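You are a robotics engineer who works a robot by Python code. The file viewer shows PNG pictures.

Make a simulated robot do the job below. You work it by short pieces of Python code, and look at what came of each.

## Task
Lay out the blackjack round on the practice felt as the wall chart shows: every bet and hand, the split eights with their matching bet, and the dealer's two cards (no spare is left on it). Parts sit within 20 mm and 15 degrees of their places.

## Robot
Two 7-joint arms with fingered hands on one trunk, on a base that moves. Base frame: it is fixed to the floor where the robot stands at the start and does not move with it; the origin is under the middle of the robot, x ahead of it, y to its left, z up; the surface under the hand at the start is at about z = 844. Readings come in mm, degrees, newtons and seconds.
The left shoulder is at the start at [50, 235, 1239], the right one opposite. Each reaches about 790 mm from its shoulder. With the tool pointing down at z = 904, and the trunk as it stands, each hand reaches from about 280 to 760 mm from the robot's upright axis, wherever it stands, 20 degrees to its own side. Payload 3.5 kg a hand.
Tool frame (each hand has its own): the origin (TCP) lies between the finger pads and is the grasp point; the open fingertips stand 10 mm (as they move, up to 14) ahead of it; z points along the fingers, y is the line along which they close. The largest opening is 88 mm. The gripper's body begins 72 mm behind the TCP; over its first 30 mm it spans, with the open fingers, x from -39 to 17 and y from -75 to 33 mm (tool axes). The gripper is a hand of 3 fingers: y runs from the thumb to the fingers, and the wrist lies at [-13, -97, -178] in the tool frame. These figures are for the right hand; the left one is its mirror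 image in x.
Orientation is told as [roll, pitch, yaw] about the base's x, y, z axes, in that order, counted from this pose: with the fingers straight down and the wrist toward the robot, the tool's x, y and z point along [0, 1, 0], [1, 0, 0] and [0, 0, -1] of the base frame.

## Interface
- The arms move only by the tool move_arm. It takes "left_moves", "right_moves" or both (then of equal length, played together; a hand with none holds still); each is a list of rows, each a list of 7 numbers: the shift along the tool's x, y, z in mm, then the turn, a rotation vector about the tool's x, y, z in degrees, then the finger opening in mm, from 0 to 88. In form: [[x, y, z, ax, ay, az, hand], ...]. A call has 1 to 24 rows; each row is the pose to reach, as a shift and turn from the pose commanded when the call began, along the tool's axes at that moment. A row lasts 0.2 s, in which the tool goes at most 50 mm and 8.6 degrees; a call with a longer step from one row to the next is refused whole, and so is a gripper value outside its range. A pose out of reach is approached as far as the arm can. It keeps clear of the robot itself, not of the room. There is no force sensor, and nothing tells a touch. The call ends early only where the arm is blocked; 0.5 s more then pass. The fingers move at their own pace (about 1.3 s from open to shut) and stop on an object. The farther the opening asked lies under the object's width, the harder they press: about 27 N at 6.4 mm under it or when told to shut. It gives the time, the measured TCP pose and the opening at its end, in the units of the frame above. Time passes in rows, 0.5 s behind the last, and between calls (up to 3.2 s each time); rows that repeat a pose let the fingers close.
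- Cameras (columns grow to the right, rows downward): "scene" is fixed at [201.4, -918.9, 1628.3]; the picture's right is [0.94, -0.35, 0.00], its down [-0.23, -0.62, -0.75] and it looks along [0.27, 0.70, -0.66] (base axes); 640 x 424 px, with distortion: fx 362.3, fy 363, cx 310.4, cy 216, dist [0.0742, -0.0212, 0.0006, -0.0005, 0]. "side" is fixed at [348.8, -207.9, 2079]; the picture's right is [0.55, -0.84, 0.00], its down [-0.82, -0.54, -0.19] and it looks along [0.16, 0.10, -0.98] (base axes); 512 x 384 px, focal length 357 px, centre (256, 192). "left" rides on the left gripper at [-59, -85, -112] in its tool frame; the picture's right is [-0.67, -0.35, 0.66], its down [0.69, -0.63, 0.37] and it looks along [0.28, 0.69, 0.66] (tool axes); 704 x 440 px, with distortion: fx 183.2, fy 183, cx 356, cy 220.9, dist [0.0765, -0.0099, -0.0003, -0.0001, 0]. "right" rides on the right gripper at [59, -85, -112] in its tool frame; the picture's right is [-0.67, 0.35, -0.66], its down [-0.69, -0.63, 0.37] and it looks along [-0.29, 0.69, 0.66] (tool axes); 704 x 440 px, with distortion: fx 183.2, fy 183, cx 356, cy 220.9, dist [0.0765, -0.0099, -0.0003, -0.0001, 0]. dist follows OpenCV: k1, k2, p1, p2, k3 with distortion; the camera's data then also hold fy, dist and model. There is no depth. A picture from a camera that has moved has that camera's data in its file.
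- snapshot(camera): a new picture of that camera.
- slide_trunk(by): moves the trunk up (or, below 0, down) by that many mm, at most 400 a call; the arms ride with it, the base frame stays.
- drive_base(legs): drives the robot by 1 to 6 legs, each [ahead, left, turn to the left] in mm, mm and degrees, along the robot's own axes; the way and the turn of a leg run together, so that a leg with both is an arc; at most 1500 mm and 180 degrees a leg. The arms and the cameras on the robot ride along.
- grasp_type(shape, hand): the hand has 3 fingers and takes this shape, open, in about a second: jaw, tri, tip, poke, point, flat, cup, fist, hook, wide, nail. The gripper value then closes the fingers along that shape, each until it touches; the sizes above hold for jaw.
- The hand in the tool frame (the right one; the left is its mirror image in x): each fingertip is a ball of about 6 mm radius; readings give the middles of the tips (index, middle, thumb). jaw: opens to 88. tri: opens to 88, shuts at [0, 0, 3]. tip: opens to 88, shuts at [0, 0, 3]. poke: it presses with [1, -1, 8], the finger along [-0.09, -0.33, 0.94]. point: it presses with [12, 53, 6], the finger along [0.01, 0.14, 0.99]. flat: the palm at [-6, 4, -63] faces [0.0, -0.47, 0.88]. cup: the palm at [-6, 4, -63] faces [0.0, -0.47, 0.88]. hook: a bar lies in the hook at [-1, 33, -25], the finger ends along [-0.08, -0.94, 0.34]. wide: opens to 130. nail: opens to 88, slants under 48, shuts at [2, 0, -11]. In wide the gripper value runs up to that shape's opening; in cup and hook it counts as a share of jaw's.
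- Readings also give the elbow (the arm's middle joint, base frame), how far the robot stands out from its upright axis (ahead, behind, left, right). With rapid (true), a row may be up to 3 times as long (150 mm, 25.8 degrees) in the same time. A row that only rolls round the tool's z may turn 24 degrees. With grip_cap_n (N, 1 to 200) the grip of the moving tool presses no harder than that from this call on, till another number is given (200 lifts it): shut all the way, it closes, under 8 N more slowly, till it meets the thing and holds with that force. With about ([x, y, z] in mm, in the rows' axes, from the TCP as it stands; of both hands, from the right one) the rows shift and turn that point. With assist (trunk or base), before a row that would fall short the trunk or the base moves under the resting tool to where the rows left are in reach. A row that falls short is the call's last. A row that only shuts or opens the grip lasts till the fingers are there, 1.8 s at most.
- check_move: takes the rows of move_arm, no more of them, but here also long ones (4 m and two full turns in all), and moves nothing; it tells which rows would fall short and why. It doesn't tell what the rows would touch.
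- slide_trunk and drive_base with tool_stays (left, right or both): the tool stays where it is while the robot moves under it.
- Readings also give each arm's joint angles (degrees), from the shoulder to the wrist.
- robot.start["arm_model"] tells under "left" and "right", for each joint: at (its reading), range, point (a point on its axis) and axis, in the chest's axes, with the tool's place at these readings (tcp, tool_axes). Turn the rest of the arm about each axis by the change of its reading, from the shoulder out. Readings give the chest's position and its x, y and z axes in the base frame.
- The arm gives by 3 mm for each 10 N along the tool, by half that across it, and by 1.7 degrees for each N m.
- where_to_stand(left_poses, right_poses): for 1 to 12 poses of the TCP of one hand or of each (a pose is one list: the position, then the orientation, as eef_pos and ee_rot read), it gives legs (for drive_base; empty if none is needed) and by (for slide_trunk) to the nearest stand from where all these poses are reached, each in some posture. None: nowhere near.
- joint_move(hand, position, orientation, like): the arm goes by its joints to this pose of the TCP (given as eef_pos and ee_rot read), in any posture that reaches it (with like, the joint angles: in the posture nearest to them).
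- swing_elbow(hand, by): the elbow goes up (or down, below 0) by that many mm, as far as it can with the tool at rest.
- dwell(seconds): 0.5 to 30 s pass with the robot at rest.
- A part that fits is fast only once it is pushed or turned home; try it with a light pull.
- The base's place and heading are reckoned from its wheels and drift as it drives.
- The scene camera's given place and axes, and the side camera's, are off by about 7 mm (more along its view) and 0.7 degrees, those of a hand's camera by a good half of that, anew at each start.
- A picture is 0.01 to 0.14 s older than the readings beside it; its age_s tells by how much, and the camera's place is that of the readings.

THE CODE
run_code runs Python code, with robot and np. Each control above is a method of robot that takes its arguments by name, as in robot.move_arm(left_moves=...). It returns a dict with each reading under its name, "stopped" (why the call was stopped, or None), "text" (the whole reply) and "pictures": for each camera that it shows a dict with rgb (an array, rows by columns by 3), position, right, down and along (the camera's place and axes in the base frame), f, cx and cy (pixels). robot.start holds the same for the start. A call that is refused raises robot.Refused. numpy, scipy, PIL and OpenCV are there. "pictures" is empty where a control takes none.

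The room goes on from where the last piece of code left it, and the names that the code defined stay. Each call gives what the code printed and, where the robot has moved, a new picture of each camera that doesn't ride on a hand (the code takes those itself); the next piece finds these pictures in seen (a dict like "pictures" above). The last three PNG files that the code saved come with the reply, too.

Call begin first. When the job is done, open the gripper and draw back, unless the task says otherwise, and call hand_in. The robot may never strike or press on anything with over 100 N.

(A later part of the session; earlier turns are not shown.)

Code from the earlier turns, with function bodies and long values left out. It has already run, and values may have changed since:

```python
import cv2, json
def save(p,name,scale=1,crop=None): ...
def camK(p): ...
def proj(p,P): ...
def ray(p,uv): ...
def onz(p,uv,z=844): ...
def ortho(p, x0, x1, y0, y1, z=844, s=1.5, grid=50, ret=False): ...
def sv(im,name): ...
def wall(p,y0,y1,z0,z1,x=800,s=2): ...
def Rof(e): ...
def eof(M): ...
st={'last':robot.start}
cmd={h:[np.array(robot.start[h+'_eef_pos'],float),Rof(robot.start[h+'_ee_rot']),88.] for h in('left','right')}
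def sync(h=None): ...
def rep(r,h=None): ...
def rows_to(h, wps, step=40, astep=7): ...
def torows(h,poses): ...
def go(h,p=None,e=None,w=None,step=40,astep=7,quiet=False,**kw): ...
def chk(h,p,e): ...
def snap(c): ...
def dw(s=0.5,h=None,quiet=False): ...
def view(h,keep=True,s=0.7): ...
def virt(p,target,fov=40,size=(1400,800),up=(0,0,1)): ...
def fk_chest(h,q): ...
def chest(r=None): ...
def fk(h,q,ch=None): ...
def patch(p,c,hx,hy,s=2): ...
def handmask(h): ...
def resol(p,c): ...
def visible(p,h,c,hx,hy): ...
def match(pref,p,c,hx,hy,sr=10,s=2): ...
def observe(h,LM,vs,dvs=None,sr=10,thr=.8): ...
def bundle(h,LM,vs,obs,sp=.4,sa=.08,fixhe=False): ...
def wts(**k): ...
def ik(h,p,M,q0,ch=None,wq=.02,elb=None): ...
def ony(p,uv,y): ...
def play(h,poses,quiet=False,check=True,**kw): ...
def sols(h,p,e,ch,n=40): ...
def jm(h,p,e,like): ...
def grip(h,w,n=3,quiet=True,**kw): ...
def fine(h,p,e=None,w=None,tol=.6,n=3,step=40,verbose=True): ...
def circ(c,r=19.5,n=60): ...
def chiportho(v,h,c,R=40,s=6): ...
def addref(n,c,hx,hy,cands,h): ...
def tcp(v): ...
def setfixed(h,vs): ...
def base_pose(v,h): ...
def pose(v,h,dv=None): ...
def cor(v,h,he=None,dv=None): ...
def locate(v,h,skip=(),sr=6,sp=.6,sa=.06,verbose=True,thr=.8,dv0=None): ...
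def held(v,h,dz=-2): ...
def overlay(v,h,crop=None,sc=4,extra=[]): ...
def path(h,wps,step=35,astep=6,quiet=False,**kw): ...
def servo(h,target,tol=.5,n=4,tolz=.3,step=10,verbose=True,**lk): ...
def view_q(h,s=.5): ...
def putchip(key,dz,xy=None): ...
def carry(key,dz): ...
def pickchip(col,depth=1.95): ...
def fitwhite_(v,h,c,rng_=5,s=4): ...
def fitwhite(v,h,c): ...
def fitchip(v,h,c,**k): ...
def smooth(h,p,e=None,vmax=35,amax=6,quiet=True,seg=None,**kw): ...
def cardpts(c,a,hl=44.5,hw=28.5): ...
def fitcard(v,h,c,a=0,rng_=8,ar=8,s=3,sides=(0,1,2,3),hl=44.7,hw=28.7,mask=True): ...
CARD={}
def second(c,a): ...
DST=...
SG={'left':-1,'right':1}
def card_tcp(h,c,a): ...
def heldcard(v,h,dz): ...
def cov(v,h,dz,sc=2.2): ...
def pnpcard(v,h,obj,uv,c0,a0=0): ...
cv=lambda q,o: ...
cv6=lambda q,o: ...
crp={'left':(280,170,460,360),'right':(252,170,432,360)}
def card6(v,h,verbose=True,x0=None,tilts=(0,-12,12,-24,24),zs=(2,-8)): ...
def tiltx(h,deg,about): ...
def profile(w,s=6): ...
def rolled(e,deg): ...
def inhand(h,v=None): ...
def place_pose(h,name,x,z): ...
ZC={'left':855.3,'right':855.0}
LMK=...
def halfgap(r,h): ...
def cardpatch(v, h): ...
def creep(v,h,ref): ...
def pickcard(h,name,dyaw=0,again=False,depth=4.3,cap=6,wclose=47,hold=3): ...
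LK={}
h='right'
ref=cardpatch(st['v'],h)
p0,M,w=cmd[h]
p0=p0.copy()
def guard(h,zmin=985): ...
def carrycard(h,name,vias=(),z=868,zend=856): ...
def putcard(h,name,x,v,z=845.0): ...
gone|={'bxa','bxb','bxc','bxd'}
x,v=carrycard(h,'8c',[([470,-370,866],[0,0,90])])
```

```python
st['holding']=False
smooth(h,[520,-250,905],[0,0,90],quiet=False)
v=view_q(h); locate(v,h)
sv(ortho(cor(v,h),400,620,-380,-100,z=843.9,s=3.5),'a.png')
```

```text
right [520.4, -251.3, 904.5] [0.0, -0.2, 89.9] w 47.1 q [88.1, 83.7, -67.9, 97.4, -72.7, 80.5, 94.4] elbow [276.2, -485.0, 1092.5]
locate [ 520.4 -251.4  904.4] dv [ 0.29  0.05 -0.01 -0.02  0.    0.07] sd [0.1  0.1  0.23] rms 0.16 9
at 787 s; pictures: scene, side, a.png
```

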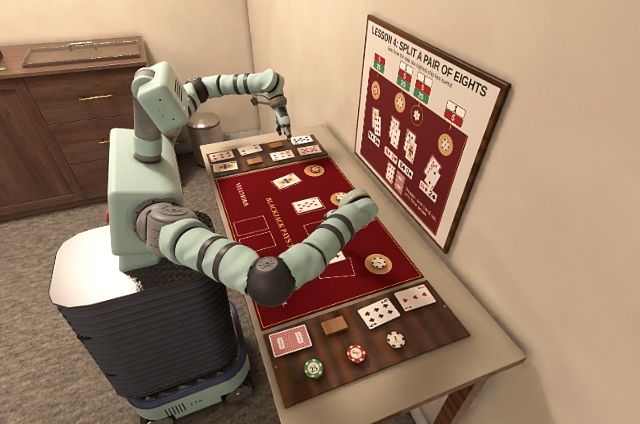

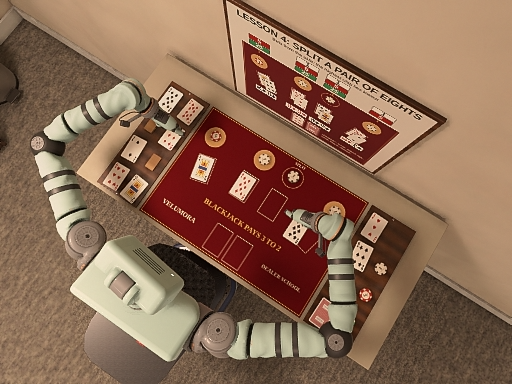

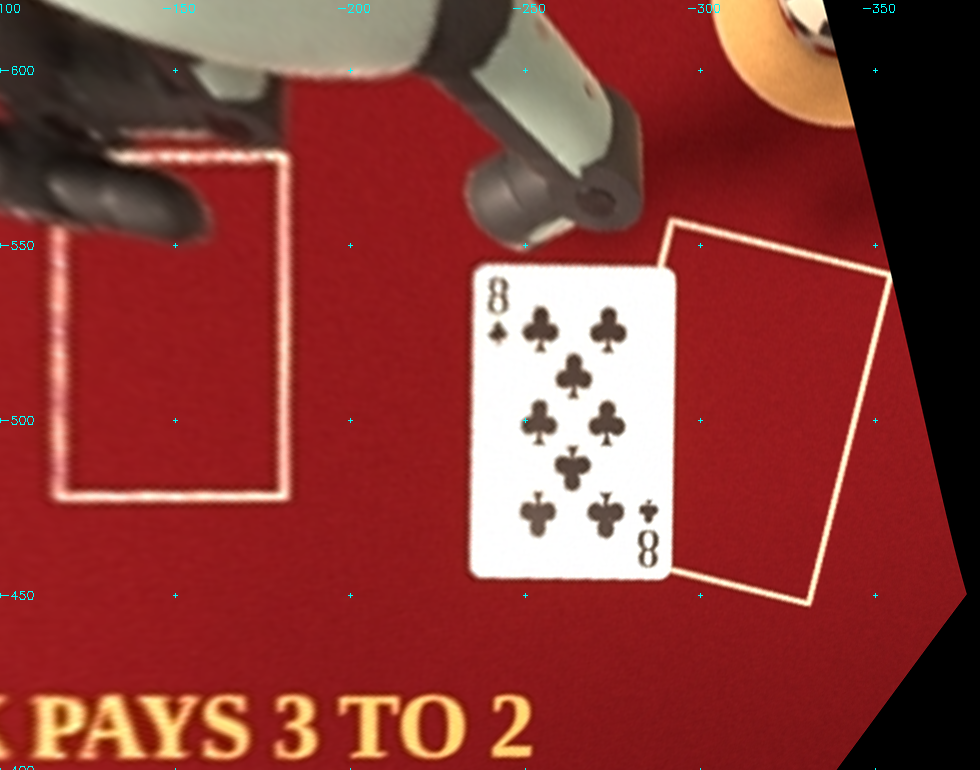

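```python
o=fitcard(v,h,[499.5,-263.5,843.9],0,rng_=4,ar=4); print(o)
gone|={'b3a','b3d'}
grip(h,54,n=3,grip_cap_n=6)
e=[0,0,90+o[1]]; M=Rof(e); tg=o[0]-M@[0,-.5,0]; tg[2]=850
smooth(h,tg+[0,0,15],e); v=servo(h,tg,tol=.6,tolz=1,n=3)
print(v['tips'].tolist())
go(h,cmd[h][0]+[0,0,840.3-pose(v,h)[0][2]],step=3,check=False)
v=view_q(h); locate(v,h); ims=[overlay(v,h,crop=crp[h],sc=2.6)]
grip(h,47,n=3,grip_cap_n=5)
v=view_q(h); locate(v,h); print(fitcard(v,h,o[0],o[1],rng_=4,ar=4)); ims.append(overlay(v,h,crop=crp[h],sc=2.6))
go(h,cmd[h][0]+[4,16,0],step=4,check=False)
v=view_q(h); locate(v,h); print(fitcard(v,h,o[0]+[2,8,0],o[1],rng_=10,ar=6),v['w'],v['tips'].tolist()); ims.append(overlay(v,h,crop=crp[h],sc=2.6))
sv(np.hstack(ims),'a.png')
```

```text
(array([ 499.21017199, -263.60181862,  843.9       ]), np.float64(-0.5982189204239594), np.float64(165.69491577148438))
grip 54 -> 55.0 [[-0.2, 32.8, -6.4], [-7.2, -3.2, -40.1], [-0.8, -34.1, -8.0]] [ 520.5 -250.9  904.5]
  servo [ 499.97 -264.24  865.24] err [ -0.75   1.13 -15.24] cmd [ 499.2 -263.1  865. ]
  servo [ 498.44 -262.87  849.66] err [ 0.77 -0.24  0.34] cmd [ 498.5 -262.   849.8]
  servo [ 498.47 -262.84  849.68] err [ 0.74 -0.26  0.32] cmd [ 499.1 -262.2  850. ]
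  servo [ 499.11 -263.21  850.  ] err [ 0.1   0.11 -0.  ] cmd [ 499.7 -262.4  850.3]
[[-0.2, 32.8, -6.4], [-7.2, -3.2, -40.1], [-0.8, -34.1, -8.0]]
right pos [499.1, -263.2, 844.3] rot [-0.1, 0.0, 89.4] w 54.0 t 793.7 
locate [ 499.5 -262.7  843.5] dv [-0.22  0.14 -0.77 -0.02 -0.02  0.05] sd [0.05 0.07 0.19] rms 0.15 8
grip 47 -> 46.7 [[0.0, 29.5, -11.4], [-7.2, -3.2, -40.1], [-0.7, -30.0, -11.5]] [ 498.9 -262.3  840.6]
locate [ 499.7 -262.6  840.5] dv [-0.01 -0.16 -0.73 -0.01 -0.01  0.01] sd [0.05 0.06 0.17] rms 0.15 7
(array([ 499.06253285, -259.03476893,  843.9       ]), np.float64(0.4554035411005264), np.float64(85.36053466796875))
right pos [504.8, -247.0, 840.9] rot [0.0, 0.2, 89.4] w 46.1 t 797.2 
locate [ 503.7 -247.4  840.2] dv [-0.73 -0.46 -0.58 -0.01 -0.01 -0.02] sd [0.05 0.05 0.16] rms 0.16 8
(array([ 501.63395942, -244.90756775,  843.9       ]), np.float64(1.0353763905962774), np.float64(82.09064483642578)) 47.6 [[0.0, 29.5, -11.4], [-7.2, -3.2, -40.1], [0.0, -30.0, -10.9]]
at 798 s; pictures: scene, side, a.png
```

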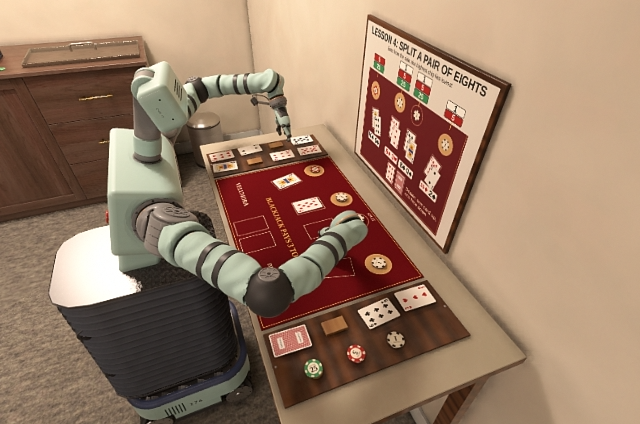

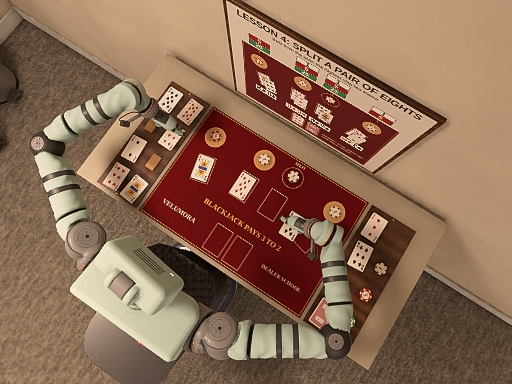

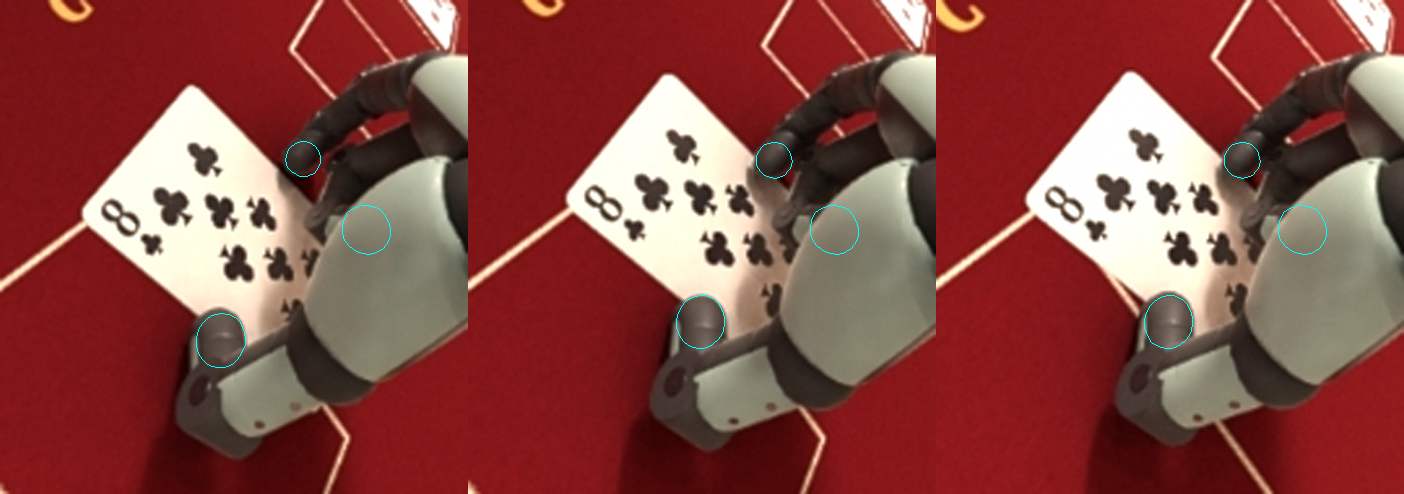

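```python
import inspect
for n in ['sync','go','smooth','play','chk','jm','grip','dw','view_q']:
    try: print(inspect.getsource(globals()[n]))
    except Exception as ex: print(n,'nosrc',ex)
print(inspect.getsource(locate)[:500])
v=view_q('right'); locate(v,'right'); o=fitcard(v,'right',[501.6,-244.9,843.9],1); print(o)
sv(overlay(v,'right',crop=(192,130,482,400),sc=3,extra=[cardpts(o[0],o[1])]),'b.png')
```

```text
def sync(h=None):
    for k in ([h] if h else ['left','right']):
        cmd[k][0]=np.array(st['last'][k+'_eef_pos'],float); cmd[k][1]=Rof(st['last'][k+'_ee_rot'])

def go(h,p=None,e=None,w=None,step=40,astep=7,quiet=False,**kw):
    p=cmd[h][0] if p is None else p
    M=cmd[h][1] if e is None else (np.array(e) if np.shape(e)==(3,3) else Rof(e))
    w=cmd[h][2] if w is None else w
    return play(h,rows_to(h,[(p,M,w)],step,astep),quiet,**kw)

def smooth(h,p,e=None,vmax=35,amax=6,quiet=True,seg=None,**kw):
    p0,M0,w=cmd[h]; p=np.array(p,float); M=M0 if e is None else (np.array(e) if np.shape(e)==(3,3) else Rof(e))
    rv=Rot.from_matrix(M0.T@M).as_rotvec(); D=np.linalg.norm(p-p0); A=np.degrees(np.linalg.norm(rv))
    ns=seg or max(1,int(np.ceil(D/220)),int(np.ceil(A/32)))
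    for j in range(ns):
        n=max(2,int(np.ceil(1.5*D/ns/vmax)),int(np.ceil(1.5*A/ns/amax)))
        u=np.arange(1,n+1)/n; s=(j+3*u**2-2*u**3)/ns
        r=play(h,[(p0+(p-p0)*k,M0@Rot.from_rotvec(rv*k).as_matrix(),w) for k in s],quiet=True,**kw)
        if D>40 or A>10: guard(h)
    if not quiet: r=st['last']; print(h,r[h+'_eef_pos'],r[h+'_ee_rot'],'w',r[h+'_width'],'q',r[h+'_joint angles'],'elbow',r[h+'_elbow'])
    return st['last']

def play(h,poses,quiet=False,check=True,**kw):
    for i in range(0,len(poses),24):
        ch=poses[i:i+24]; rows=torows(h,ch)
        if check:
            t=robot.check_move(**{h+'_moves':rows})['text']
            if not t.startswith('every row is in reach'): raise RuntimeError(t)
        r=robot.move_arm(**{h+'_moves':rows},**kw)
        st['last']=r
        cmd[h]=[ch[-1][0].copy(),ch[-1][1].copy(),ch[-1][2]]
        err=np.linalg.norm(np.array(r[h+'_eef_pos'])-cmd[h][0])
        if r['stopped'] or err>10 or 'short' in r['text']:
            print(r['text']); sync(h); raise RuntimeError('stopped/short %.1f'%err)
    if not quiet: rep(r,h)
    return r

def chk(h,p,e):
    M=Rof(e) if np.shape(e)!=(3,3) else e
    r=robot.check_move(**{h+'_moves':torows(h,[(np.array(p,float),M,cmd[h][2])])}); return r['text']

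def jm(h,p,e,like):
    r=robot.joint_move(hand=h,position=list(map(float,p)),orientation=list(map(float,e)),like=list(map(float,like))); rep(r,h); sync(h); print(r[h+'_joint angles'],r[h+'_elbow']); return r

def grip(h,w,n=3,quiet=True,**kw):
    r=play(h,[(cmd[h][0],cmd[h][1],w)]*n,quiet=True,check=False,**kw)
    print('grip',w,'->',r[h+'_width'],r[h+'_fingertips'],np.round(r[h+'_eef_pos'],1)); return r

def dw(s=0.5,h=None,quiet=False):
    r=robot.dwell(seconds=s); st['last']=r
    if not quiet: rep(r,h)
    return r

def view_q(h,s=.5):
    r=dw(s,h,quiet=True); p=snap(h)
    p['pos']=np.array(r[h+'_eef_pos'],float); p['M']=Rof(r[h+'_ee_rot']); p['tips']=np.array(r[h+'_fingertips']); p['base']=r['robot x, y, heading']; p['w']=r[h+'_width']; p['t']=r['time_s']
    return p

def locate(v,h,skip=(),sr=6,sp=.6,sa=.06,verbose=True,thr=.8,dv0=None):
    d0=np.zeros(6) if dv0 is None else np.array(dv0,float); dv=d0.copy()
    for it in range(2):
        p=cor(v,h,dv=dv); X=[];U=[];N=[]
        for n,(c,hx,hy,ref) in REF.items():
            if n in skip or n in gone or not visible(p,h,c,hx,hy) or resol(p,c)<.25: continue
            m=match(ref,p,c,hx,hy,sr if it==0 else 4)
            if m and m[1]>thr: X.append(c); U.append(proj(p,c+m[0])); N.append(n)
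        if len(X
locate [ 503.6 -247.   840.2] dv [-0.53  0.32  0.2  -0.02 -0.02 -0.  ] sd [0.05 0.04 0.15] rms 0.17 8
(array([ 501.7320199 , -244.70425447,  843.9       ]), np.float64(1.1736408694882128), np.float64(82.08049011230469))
at 798 s; pictures: scene, side, b.png
```

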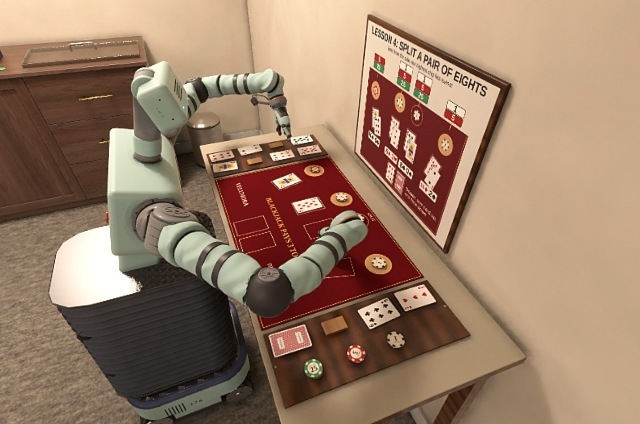

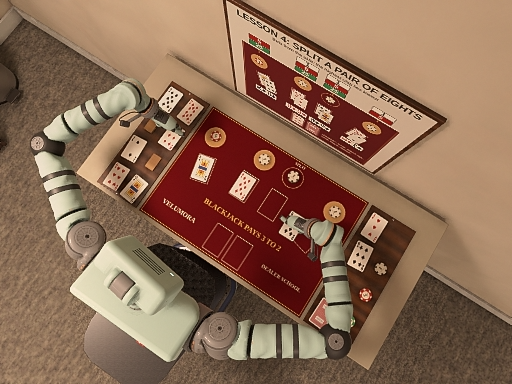

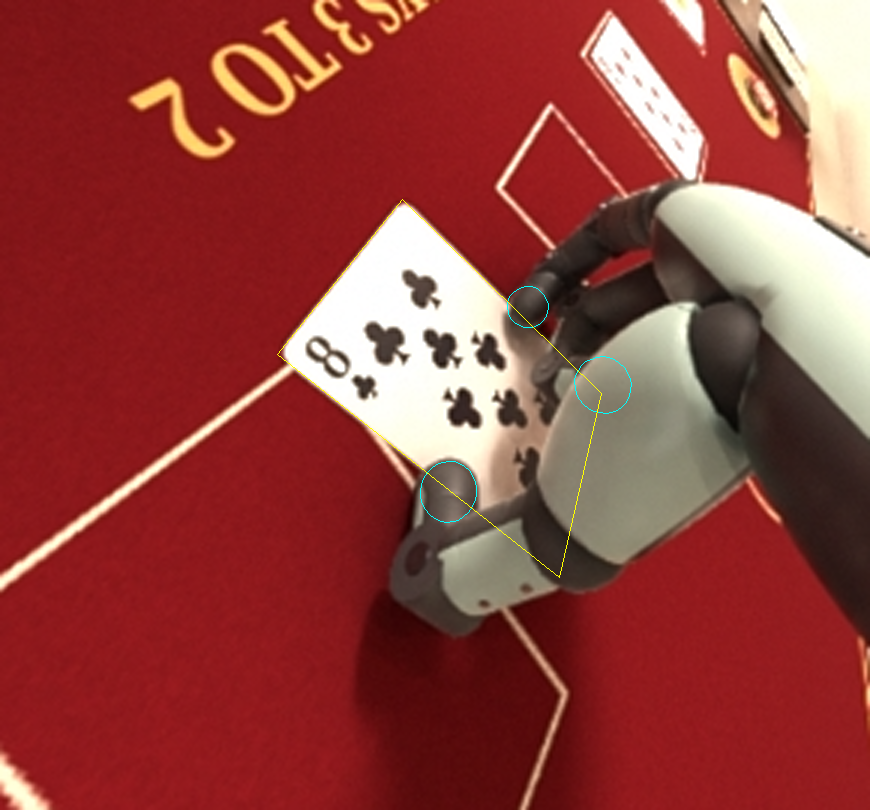

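```python
gone|={'b2a','b2b','b2c','b2d'}
h='right'; c8=np.array(o[0]); a8=o[1]
def drag(h,c,a,tg,dist,step=4):
    d=np.r_[np.array(tg)-c[:2],0]; L=np.linalg.norm(d); d*=min(1,dist/L)
    go(h,cmd[h][0]+d,step=step,quiet=True)
    v=view_q(h); locate(v,h,**LK); o=fitcard(v,h,c+d,a,rng_=10,ar=12); print('moved',np.round(d,1),'card',np.round(o[0],1),round(o[1],1),round(o[2]),'w',v['w'],v['tips'].tolist())
    cx=(230,130,520,400) if h=='left' else (192,130,482,400)
    sv(overlay(v,h,crop=cx,sc=3,extra=[cardpts(o[0],o[1])]),'b.png')
    return o[0],o[1]
c8,a8=drag(h,c8,a8,(528,-148),30)
```

```text
locate [ 511.2 -218.3  840.3] dv [-0.42  1.02  0.51 -0.02  0.    0.1 ] sd [0.14 0.26 0.35] rms 0.21 5
moved [ 7.9 29.   0. ] card [ 501.7 -220.   843.9] 1.3 34 w 46.7 [[0.2, 28.9, -10.7], [-7.2, -3.2, -40.1], [0.0, -30.0, -10.9]]
at 801 s; pictures: scene, side, b.png
```

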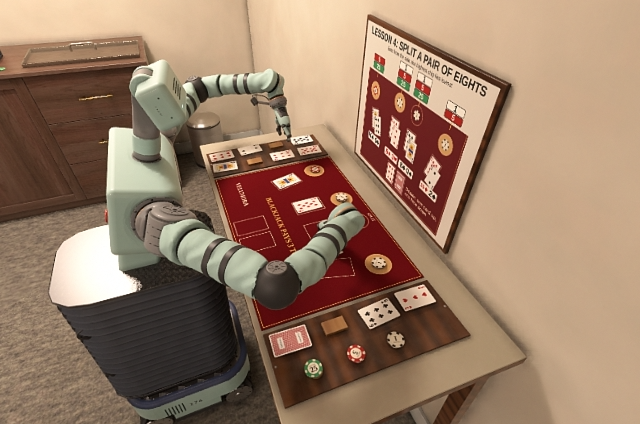

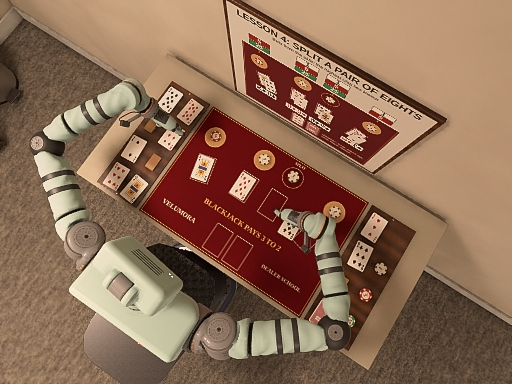

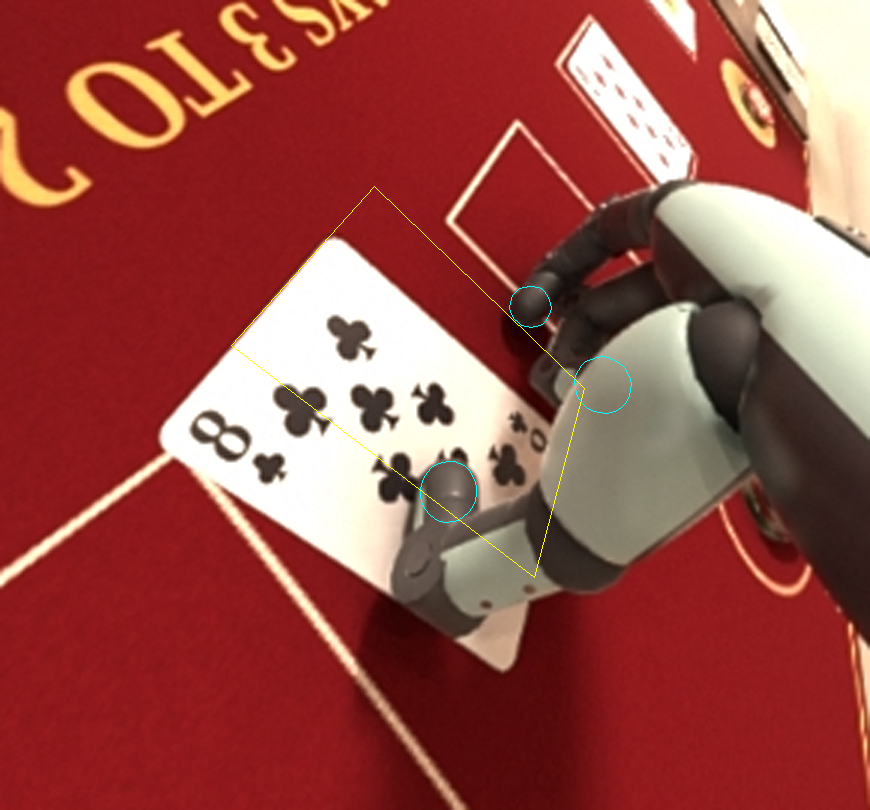

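```python
go(h,cmd[h][0]+[0,0,10],step=4,quiet=True)
smooth(h,[502,-243,885],[0,0,90],vmax=15)
r=robot.grasp_type(shape='jaw',hand='right'); st['last']=r; cmd[h][2]=88
grip(h,20,n=3,grip_cap_n=20)
v=view_q(h); locate(v,h,**LK); o=fitcard(v,h,[501.7,-243,843.9],1,rng_=10,ar=12); print(o); c8,a8=o[0],o[1]
sv(overlay(v,h,crop=(192,130,482,400),sc=3,extra=[cardpts(o[0],o[1])]),'b.png')
```

```text
grip 20 -> 19.0 [[4.4, 15.4, 3.5], [-9.4, 15.5, 4.0], [0.3, -16.3, 3.3]] [ 502.2 -245.9  884.5]
locate [ 501.5 -244.7  883.9] dv [-0.13  0.33 -0.24 -0.02  0.01 -0.04] sd [0.07 0.07 0.21] rms 0.17 7
(array([ 501.70396604, -240.00110216,  843.9       ]), np.float64(1.775029579828498), np.float64(112.0215072631836))
at 806 s; pictures: scene, side, b.png
```

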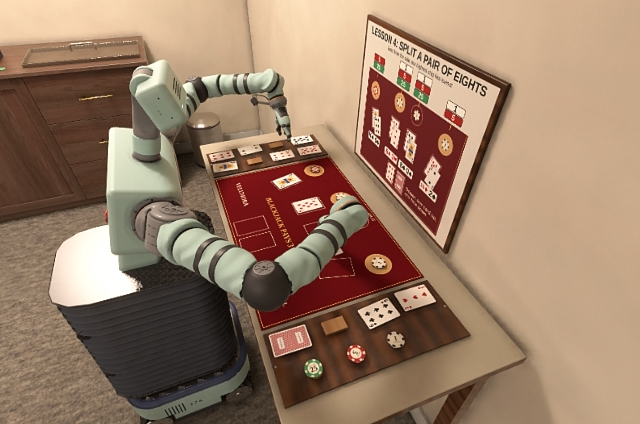

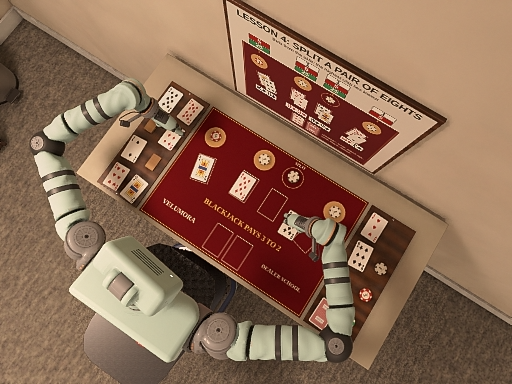

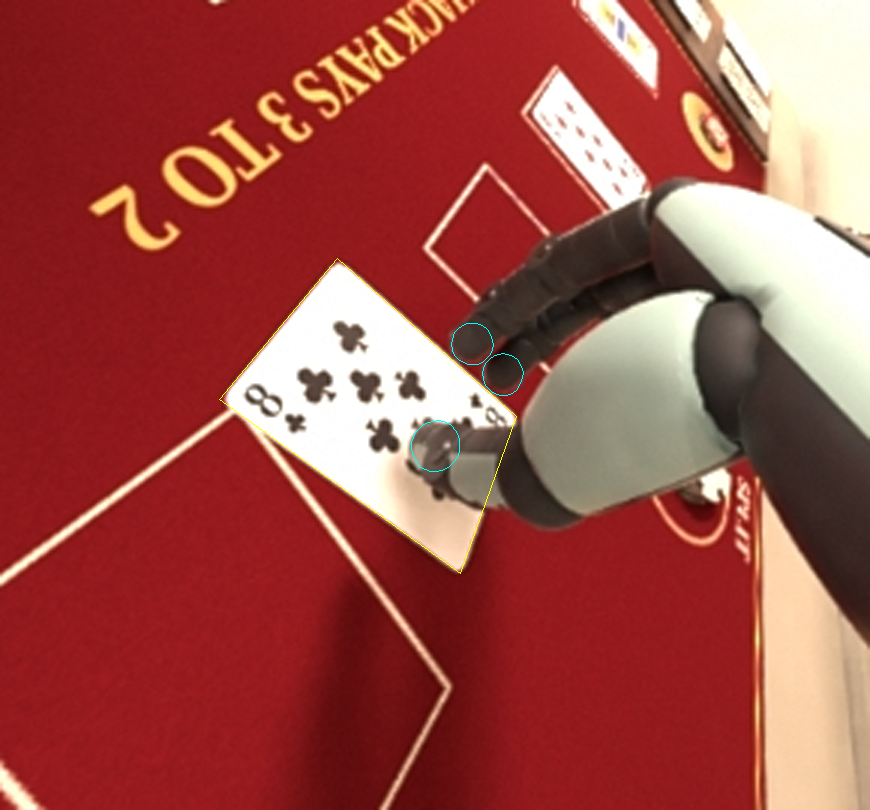

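```python
tg=np.r_[c8[:2],860]
smooth(h,cmd[h][0]+tg-pose(v,h)[0],vmax=10)
v=servo(h,tg,tol=1,tolz=.5,n=2,**LK)
go(h,cmd[h][0]+[0,0,852.4-pose(v,h)[0][2]],step=2,quiet=True)
v=view_q(h); locate(v,h,**LK); print(v['tips'].tolist(),cmd[h][0])
c8,a8=drag(h,c8,a8,(528,-148),15,step=3)
```

```text
servo [ 502.08 -239.68  860.33] err [-0.38 -0.32 -0.33] cmd [ 502.2 -238.3  861.1]
locate [ 502.  -239.4  854.4] dv [-0.07 -0.14 -0.37 -0.02 -0.01 -0.03] sd [0.05 0.05 0.18] rms 0.16 6
[[4.4, 15.4, 3.5], [-9.4, 15.5, 4.0], [0.3, -16.3, 3.3]] [ 502.17105073 -238.26385656  853.20441434]
locate [ 505.7 -224.5  854. ] dv [-0.71  0.48  0.43 -0.02  0.    0.  ] sd [0.13 0.26 0.35] rms 0.18 5
moved [ 4.1 14.4  0. ] card [ 503.  -234.3  843.9] 2.5 44 w 18.9 [[4.9, 16.1, 3.9], [-8.5, 17.1, 4.0], [-0.1, -15.1, 1.7]]
at 811 s; pictures: scene, side, b.png
```

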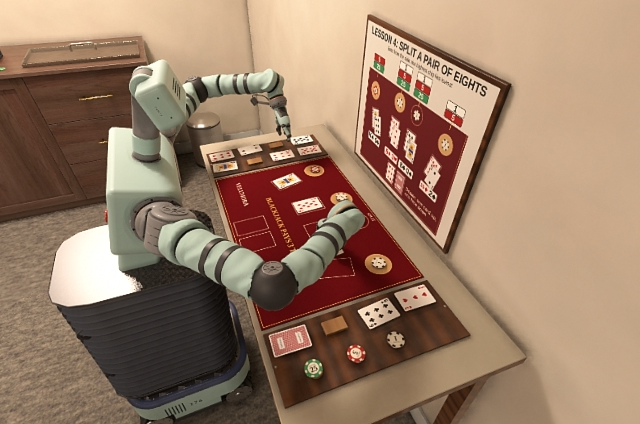

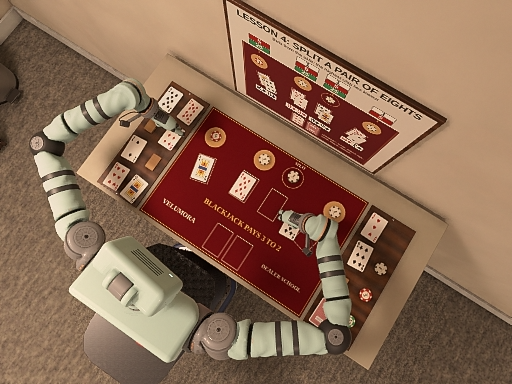

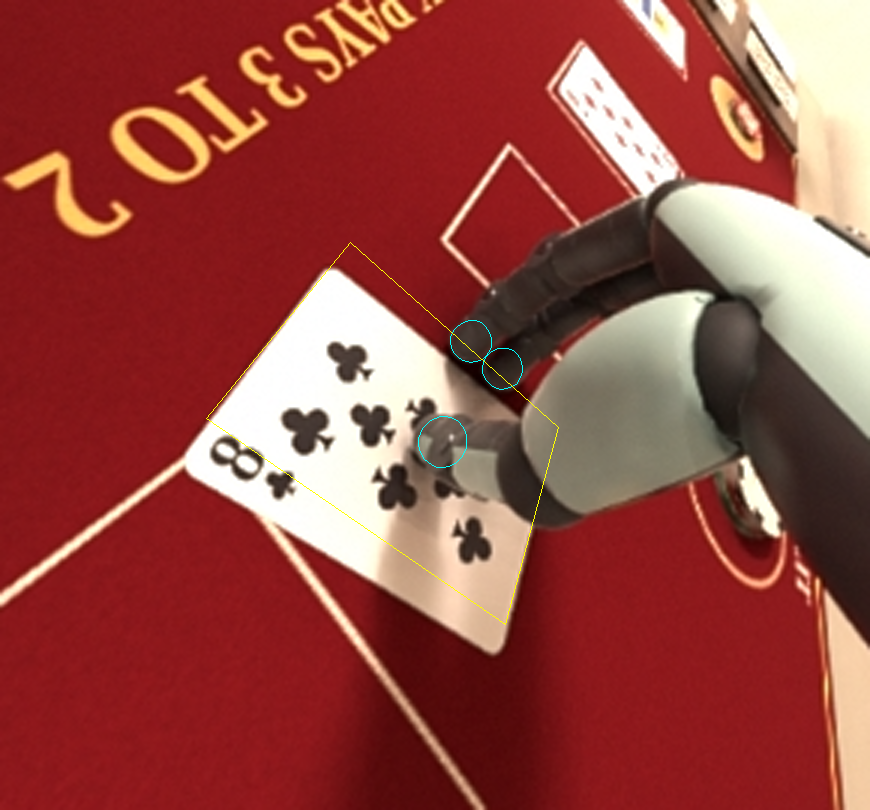

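```python
go(h,cmd[h][0]+[0,0,8],step=4,quiet=True)
smooth(h,[500,-300,900],[0,0,90],vmax=20)
r=robot.grasp_type(shape='flat',hand='right'); st['last']=r; cmd[h][2]=88
print(r['text'])
v=view_q(h); locate(v,h,**LK); o=fitcard(v,h,[501.7,-240,843.9],1,rng_=10,ar=12); print(o); c8,a8=o[0],o[1]
sv(overlay(v,h,crop=(100,40,604,440),sc=2.4,extra=[cardpts(o[0],o[1])]),'b.png')
```

```text
time_s: 814.8
left_eef_pos: [538.9, 260.8, 939.2]
left_ee_rot: [0.2, -0.2, -80.3]
left_width: 47.6
left_shape: nail
left_fingertips: [[-0.2, 28.8, -10.9], [7.1, -2.5, -40.0], [0.1, -30.5, -11.4]]
left_joint angles: [80.3, 81.6, -51.7, 94.5, 147.6, -86.1, -24.9]
left_elbow: [278.4, 487.0, 1081.0]
right_eef_pos: [499.0, -300.2, 899.6]
right_ee_rot: [0.1, 0.0, 90.0]
right_width: 80.7
right_shape: flat
right_fingertips: [[8.6, 77.2, -17.0], [-8.8, 86.0, -13.1], [40.5, 43.4, -37.8]]
right_joint angles: [83.2, 90.7, -67.1, 98.3, -70.0, 82.4, 86.2]
right_elbow: [242.6, -503.8, 1101.4]
trunk travel left (down, up): [-132.0, 322.0]
robot x, y, heading: [-1.5, 0.1, 0.1]
stands out: [590.0, 236.0, 552.0, 574.0]
chest position: [55.2, 0.4, 1050.8]
chest axes: [[0.9631, 0.0, -0.2693], [0.0, 1.0, 0.0001], [0.2693, -0.0001, 0.9631]]
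locate [ 499.1 -300.3  899.5] dv [ 0.22  0.81  0.3   0.01  0.01 -0.04] sd [0.11 0.13 0.24] rms 0.12 7
(array([ 502.99515151, -242.74035448,  843.9       ]), np.float64(3.888105703391383), np.float64(107.62016296386719))
at 815 s; pictures: scene, side, b.png
```

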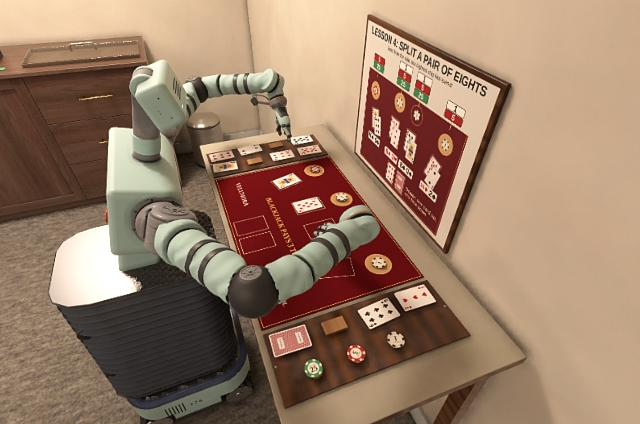

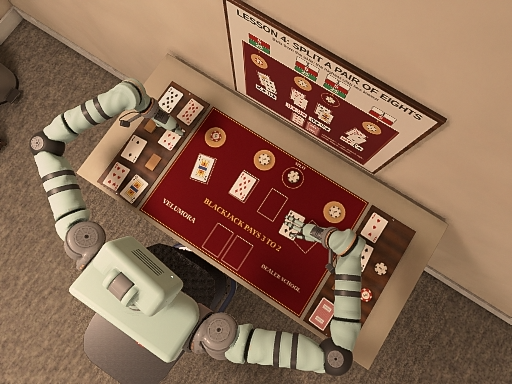

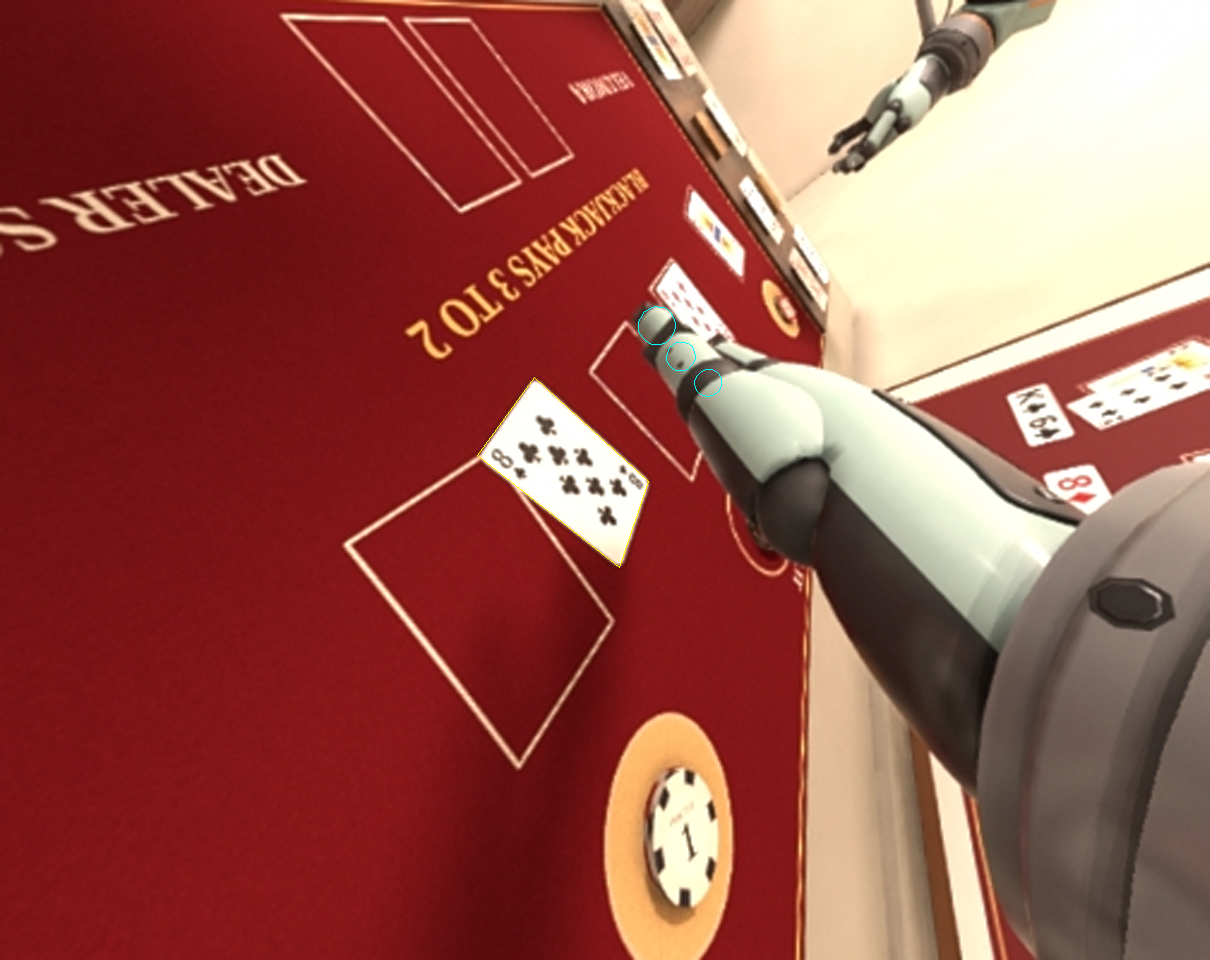

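```python
grip(h,88,n=2)
tips=np.array(st['last']['right_fingertips']); M=cmd[h][1]
tg=np.r_[c8[:2],843.9+6]-M@tips[1]; print(tg)
smooth(h,tg+[0,0,25],vmax=20)
smooth(h,tg+[0,0,6],vmax=10)
v=servo(h,tg+[0,0,6],tol=1.5,tolz=.7,n=2,**LK)
go(h,cmd[h][0]+[0,0,tg[2]-2-pose(v,h)[0][2]],step=2,quiet=True)
v=view_q(h); locate(v,h,**LK); print(v['tips'].tolist(),cmd[h][0])
def drag(h,c,a,tg,dist,step=4):
    d=np.r_[np.array(tg)-c[:2],0]; L=np.linalg.norm(d); d*=min(1,dist/L)
    go(h,cmd[h][0]+d,step=step,quiet=True)
    v=view_q(h); locate(v,h,**LK); o=fitcard(v,h,c+d/2,a,rng_=max(10,np.linalg.norm(d)/2+4)//2*2,ar=12,mask=False); print('moved',np.round(d,1),'card',np.round(o[0],1),round(o[1],1),round(o[2]),'w',v['w'],v['tips'].tolist())
    cx=(230,70,520,340) if h=='left' else (192,70,482,340)
    sv(overlay(v,h,crop=cx,sc=3,extra=[cardpts(o[0],o[1])]),'b.png')
    return o[0],o[1]
c8,a8=drag(h,c8,a8,(528,-148),15,step=3)
```

```text
grip 88 -> 80.7 [[10.9, 79.6, -20.0], [-9.5, 89.0, -16.5], [32.8, 47.9, -38.6]] [ 499.  -300.2  899.5]
[ 493.49515151 -331.74035448  833.4       ]
  servo [ 492.6  -333.06  839.16] err [0.89 1.32 0.24] cmd [ 493.5 -331.7  839.4]
locate [ 493.1 -332.5  831.6] dv [-0.34 -0.18 -0.64 -0.05 -0.01 -0.03] sd [0.1  0.22 0.21] rms 0.12 4
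[[10.9, 79.6, -20.0], [-10.2, 89.5, -16.3], [34.6, 47.0, -40.3]] [ 493.49515151 -331.74035448  831.64323669]
locate [ 496.6 -318.9  831.9] dv [ 0.74 -0.33  0.38 -0.02  0.03 -0.01] sd [0.08 0.16 0.2 ] rms 0.13 5
moved [ 3.8 14.5  0. ] card [ 503.1 -243.   843.9] 4.2 76 w 80.7 [[10.9, 79.6, -20.0], [-8.8, 89.2, -15.4], [34.6, 47.0, -40.3]]
at 822 s; pictures: scene, side, b.png
```

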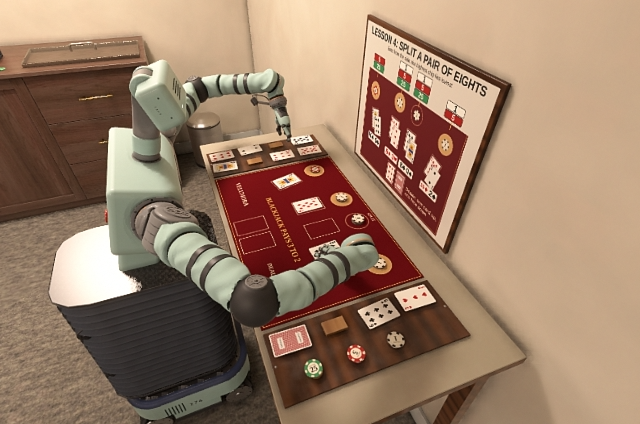

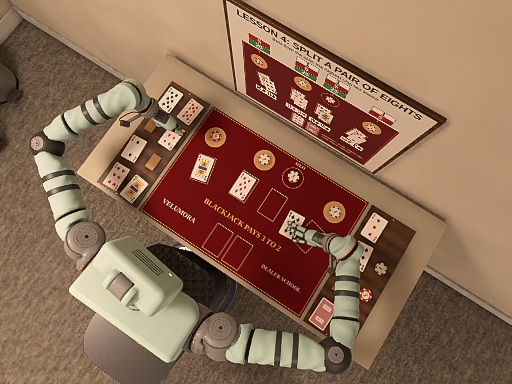

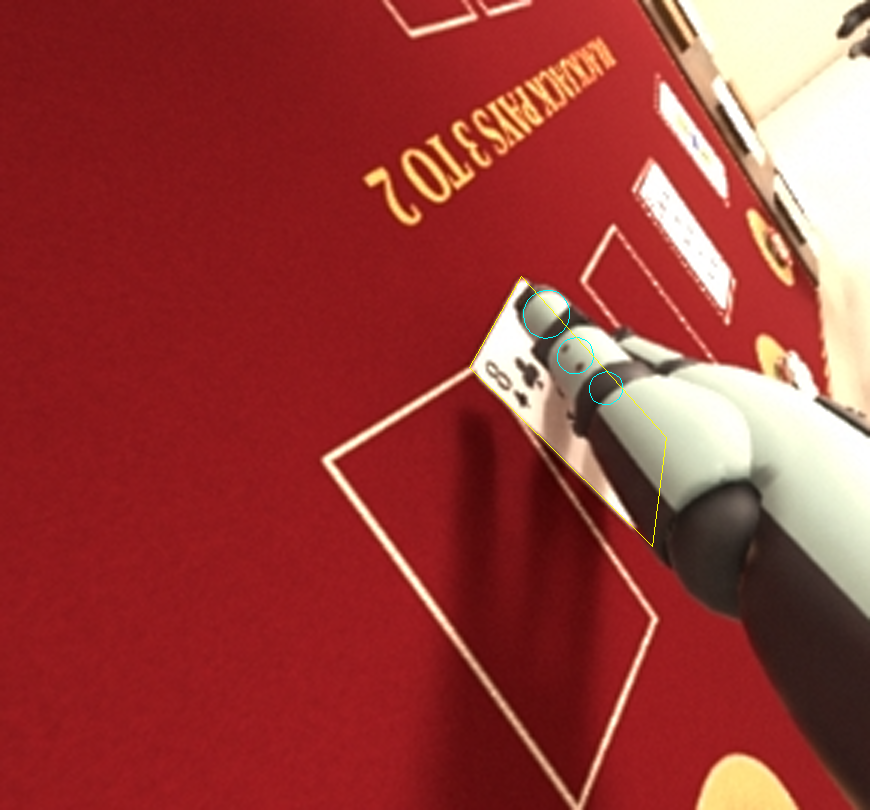

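```python
go(h,cmd[h][0]+[0,0,5],step=3,quiet=True)
go(h,cmd[h][0]+[-3.8,-22,0],step=8,quiet=True)
go(h,cmd[h][0]+[0,0,-8],step=2,quiet=True)
v=view_q(h); locate(v,h,**LK); print(v['tips'].tolist(),cmd[h][0],st['last']['right_ee_rot'])
c8,a8=drag(h,c8,a8,(528,-148),15,step=3)
```

```text
locate [ 493.3 -340.1  829.1] dv [-0.63  0.1  -0.5  -0.02 -0.   -0.06] sd [0.1  0.22 0.2 ] rms 0.06 4
[[9.6, 80.4, -19.7], [-8.9, 89.9, -18.7], [33.5, 48.1, -38.6]] [ 493.52302668 -339.23699723  828.64323669] [0.0, -0.5, 89.9]
locate [ 496.8 -326.5  829.8] dv [ 0.03  0.1   0.5  -0.01  0.   -0.02] sd [0.08 0.18 0.19] rms 0.06 4
moved [ 3.8 14.5  0. ] card [ 503.3 -242.8  843.9] 4.2 66 w 80.7 [[9.6, 80.4, -19.7], [-8.6, 89.5, -17.0], [33.5, 48.1, -38.6]]
at 828 s; pictures: scene, side, b.png
```

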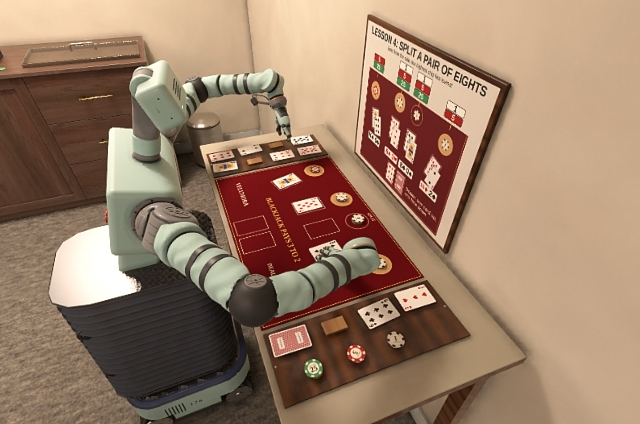

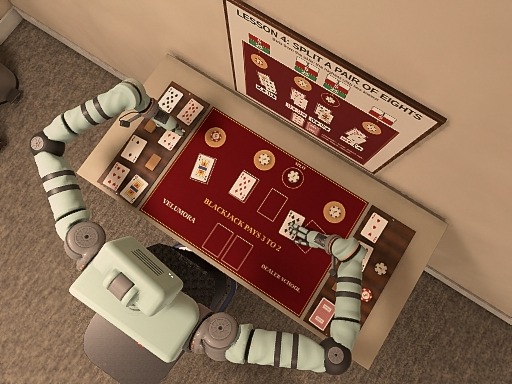

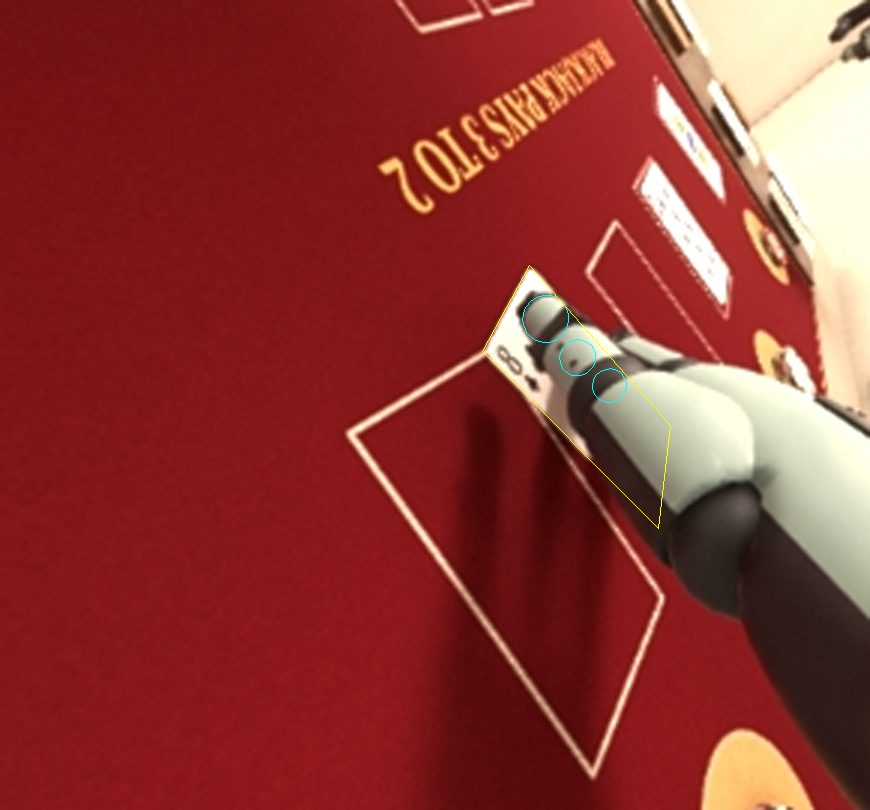

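```python
go(h,cmd[h][0]+[0,0,10],step=4,quiet=True)
smooth(h,[502,-270,890],[0,0,94],vmax=20)
r=robot.grasp_type(shape='nail',hand='right'); st['last']=r; cmd[h][2]=88; print(r['right_width'],r['right_fingertips'])
grip(h,50,n=2,grip_cap_n=20); grip(h,56.5,n=3)
smooth(h,[503.2,-242.5,862],[0,0,94],vmax=15)
v=view_q(h); locate(v,h,**LK); o=fitcard(v,h,c8,a8,rng_=6,ar=6); print(o,v['tips'].tolist()); c8,a8=o[0],o[1]
sv(overlay(v,h,crop=(192,130,482,400),sc=3,extra=[cardpts(o[0],o[1])]),'b.png')
```

```text
84.3 [[1.1, 50.3, 3.0], [-7.9, -1.9, -36.6], [8.1, -44.2, 2.9]]
grip 50 -> 46.4 [[-0.2, 27.3, -9.4], [-7.6, -3.7, -40.6], [-0.3, -28.9, -8.7]] [ 502.  -270.2  889.8]
grip 56.5 -> 56.3 [[0.4, 34.0, -6.2], [-6.4, -2.5, -40.0], [0.5, -34.8, -7.0]] [ 502.  -270.2  889.8]
locate [ 503.3 -243.2  860.3] dv [ 0.39  0.12  0.52  0.    0.04 -0.02] sd [0.06 0.05 0.22] rms 0.18 7
(array([ 503.34557371, -242.35539636,  843.9       ]), np.float64(4.534430701367214), np.float64(97.19708251953125)) [[0.4, 34.0, -6.2], [-6.4, -2.5, -40.0], [0.5, -34.8, -7.0]]
at 836 s; pictures: scene, side, b.png
```

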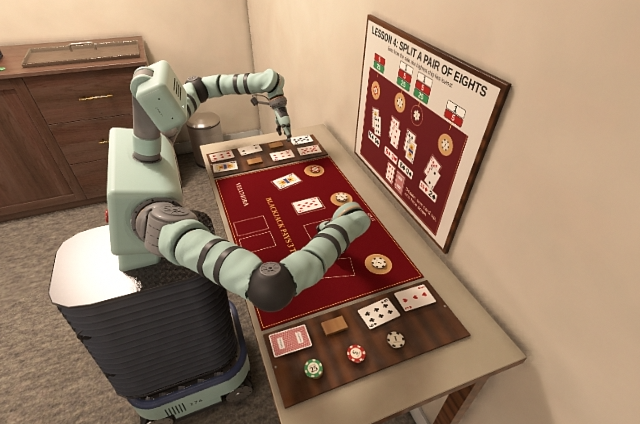

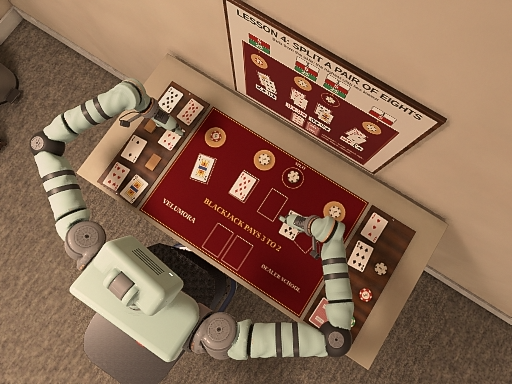

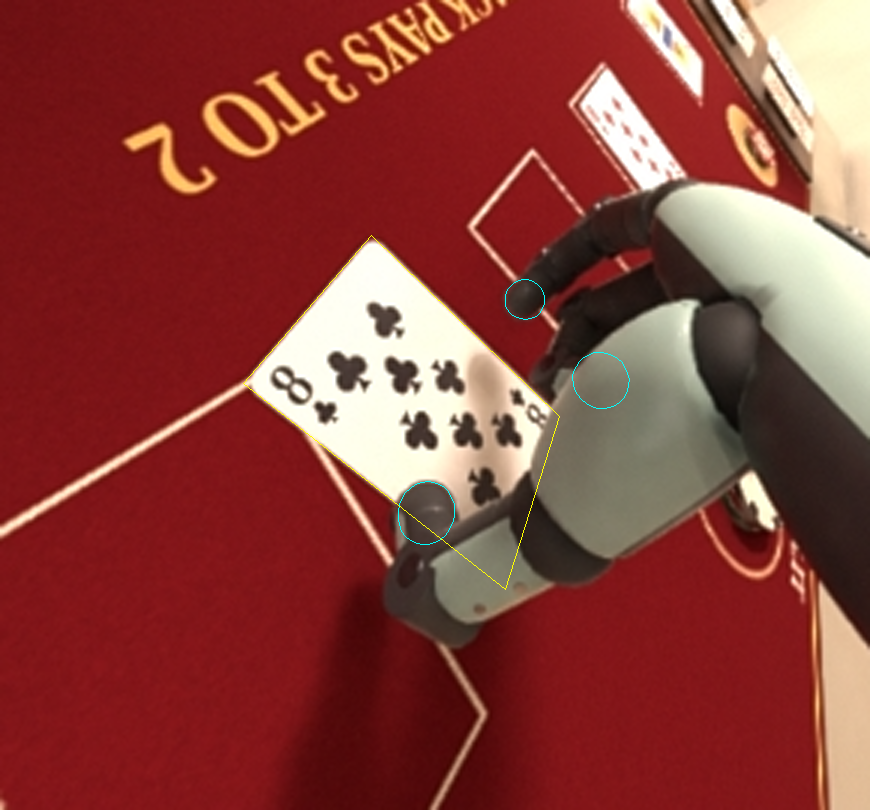

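```python
e=[0,0,a8+90]; M=Rof(e); off=np.array([.4,-.4,0]); tg=c8-M@off; tg[2]=848
go(h,cmd[h][0]+tg-pose(v,h)[0],M,step=4,quiet=True)
v=servo(h,tg,tol=.5,tolz=.5,n=3,**LK)
go(h,cmd[h][0]+[0,0,843.4-pose(v,h)[0][2]],step=1.5,quiet=True)
v=view_q(h); locate(v,h,**LK); print(v['tips'].tolist(),cmd[h][0],st['last']['right_ee_rot'])
o=fitcard(v,h,c8,a8,rng_=4,ar=4); print(o)
sv(overlay(v,h,crop=crp[h],sc=5,extra=[cardpts(o[0],o[1])]),'b.png')
```

```text
servo [ 502.72 -242.16  848.72] err [ 1.    0.23 -0.72] cmd [ 503.6 -241.2  849.7]
  servo [ 503.88 -242.16  848.24] err [-0.16  0.24 -0.24] cmd [ 504.6 -241.   849. ]
locate [ 504.1 -241.6  845. ] dv [-0.38 -0.14 -0.76 -0.06 -0.02  0.03] sd [0.06 0.04 0.2 ] rms 0.16 6
[[0.4, 34.0, -6.2], [-6.4, -2.5, -40.0], [0.5, -34.8, -7.0]] [ 504.56829383 -240.95643059  844.17944564] [0.2, -0.1, 94.4]
(array([ 503.34826189, -242.40988684,  843.9       ]), np.float64(4.480993366970003), np.float64(85.33146667480469))
at 841 s; pictures: scene, side, b.png
```

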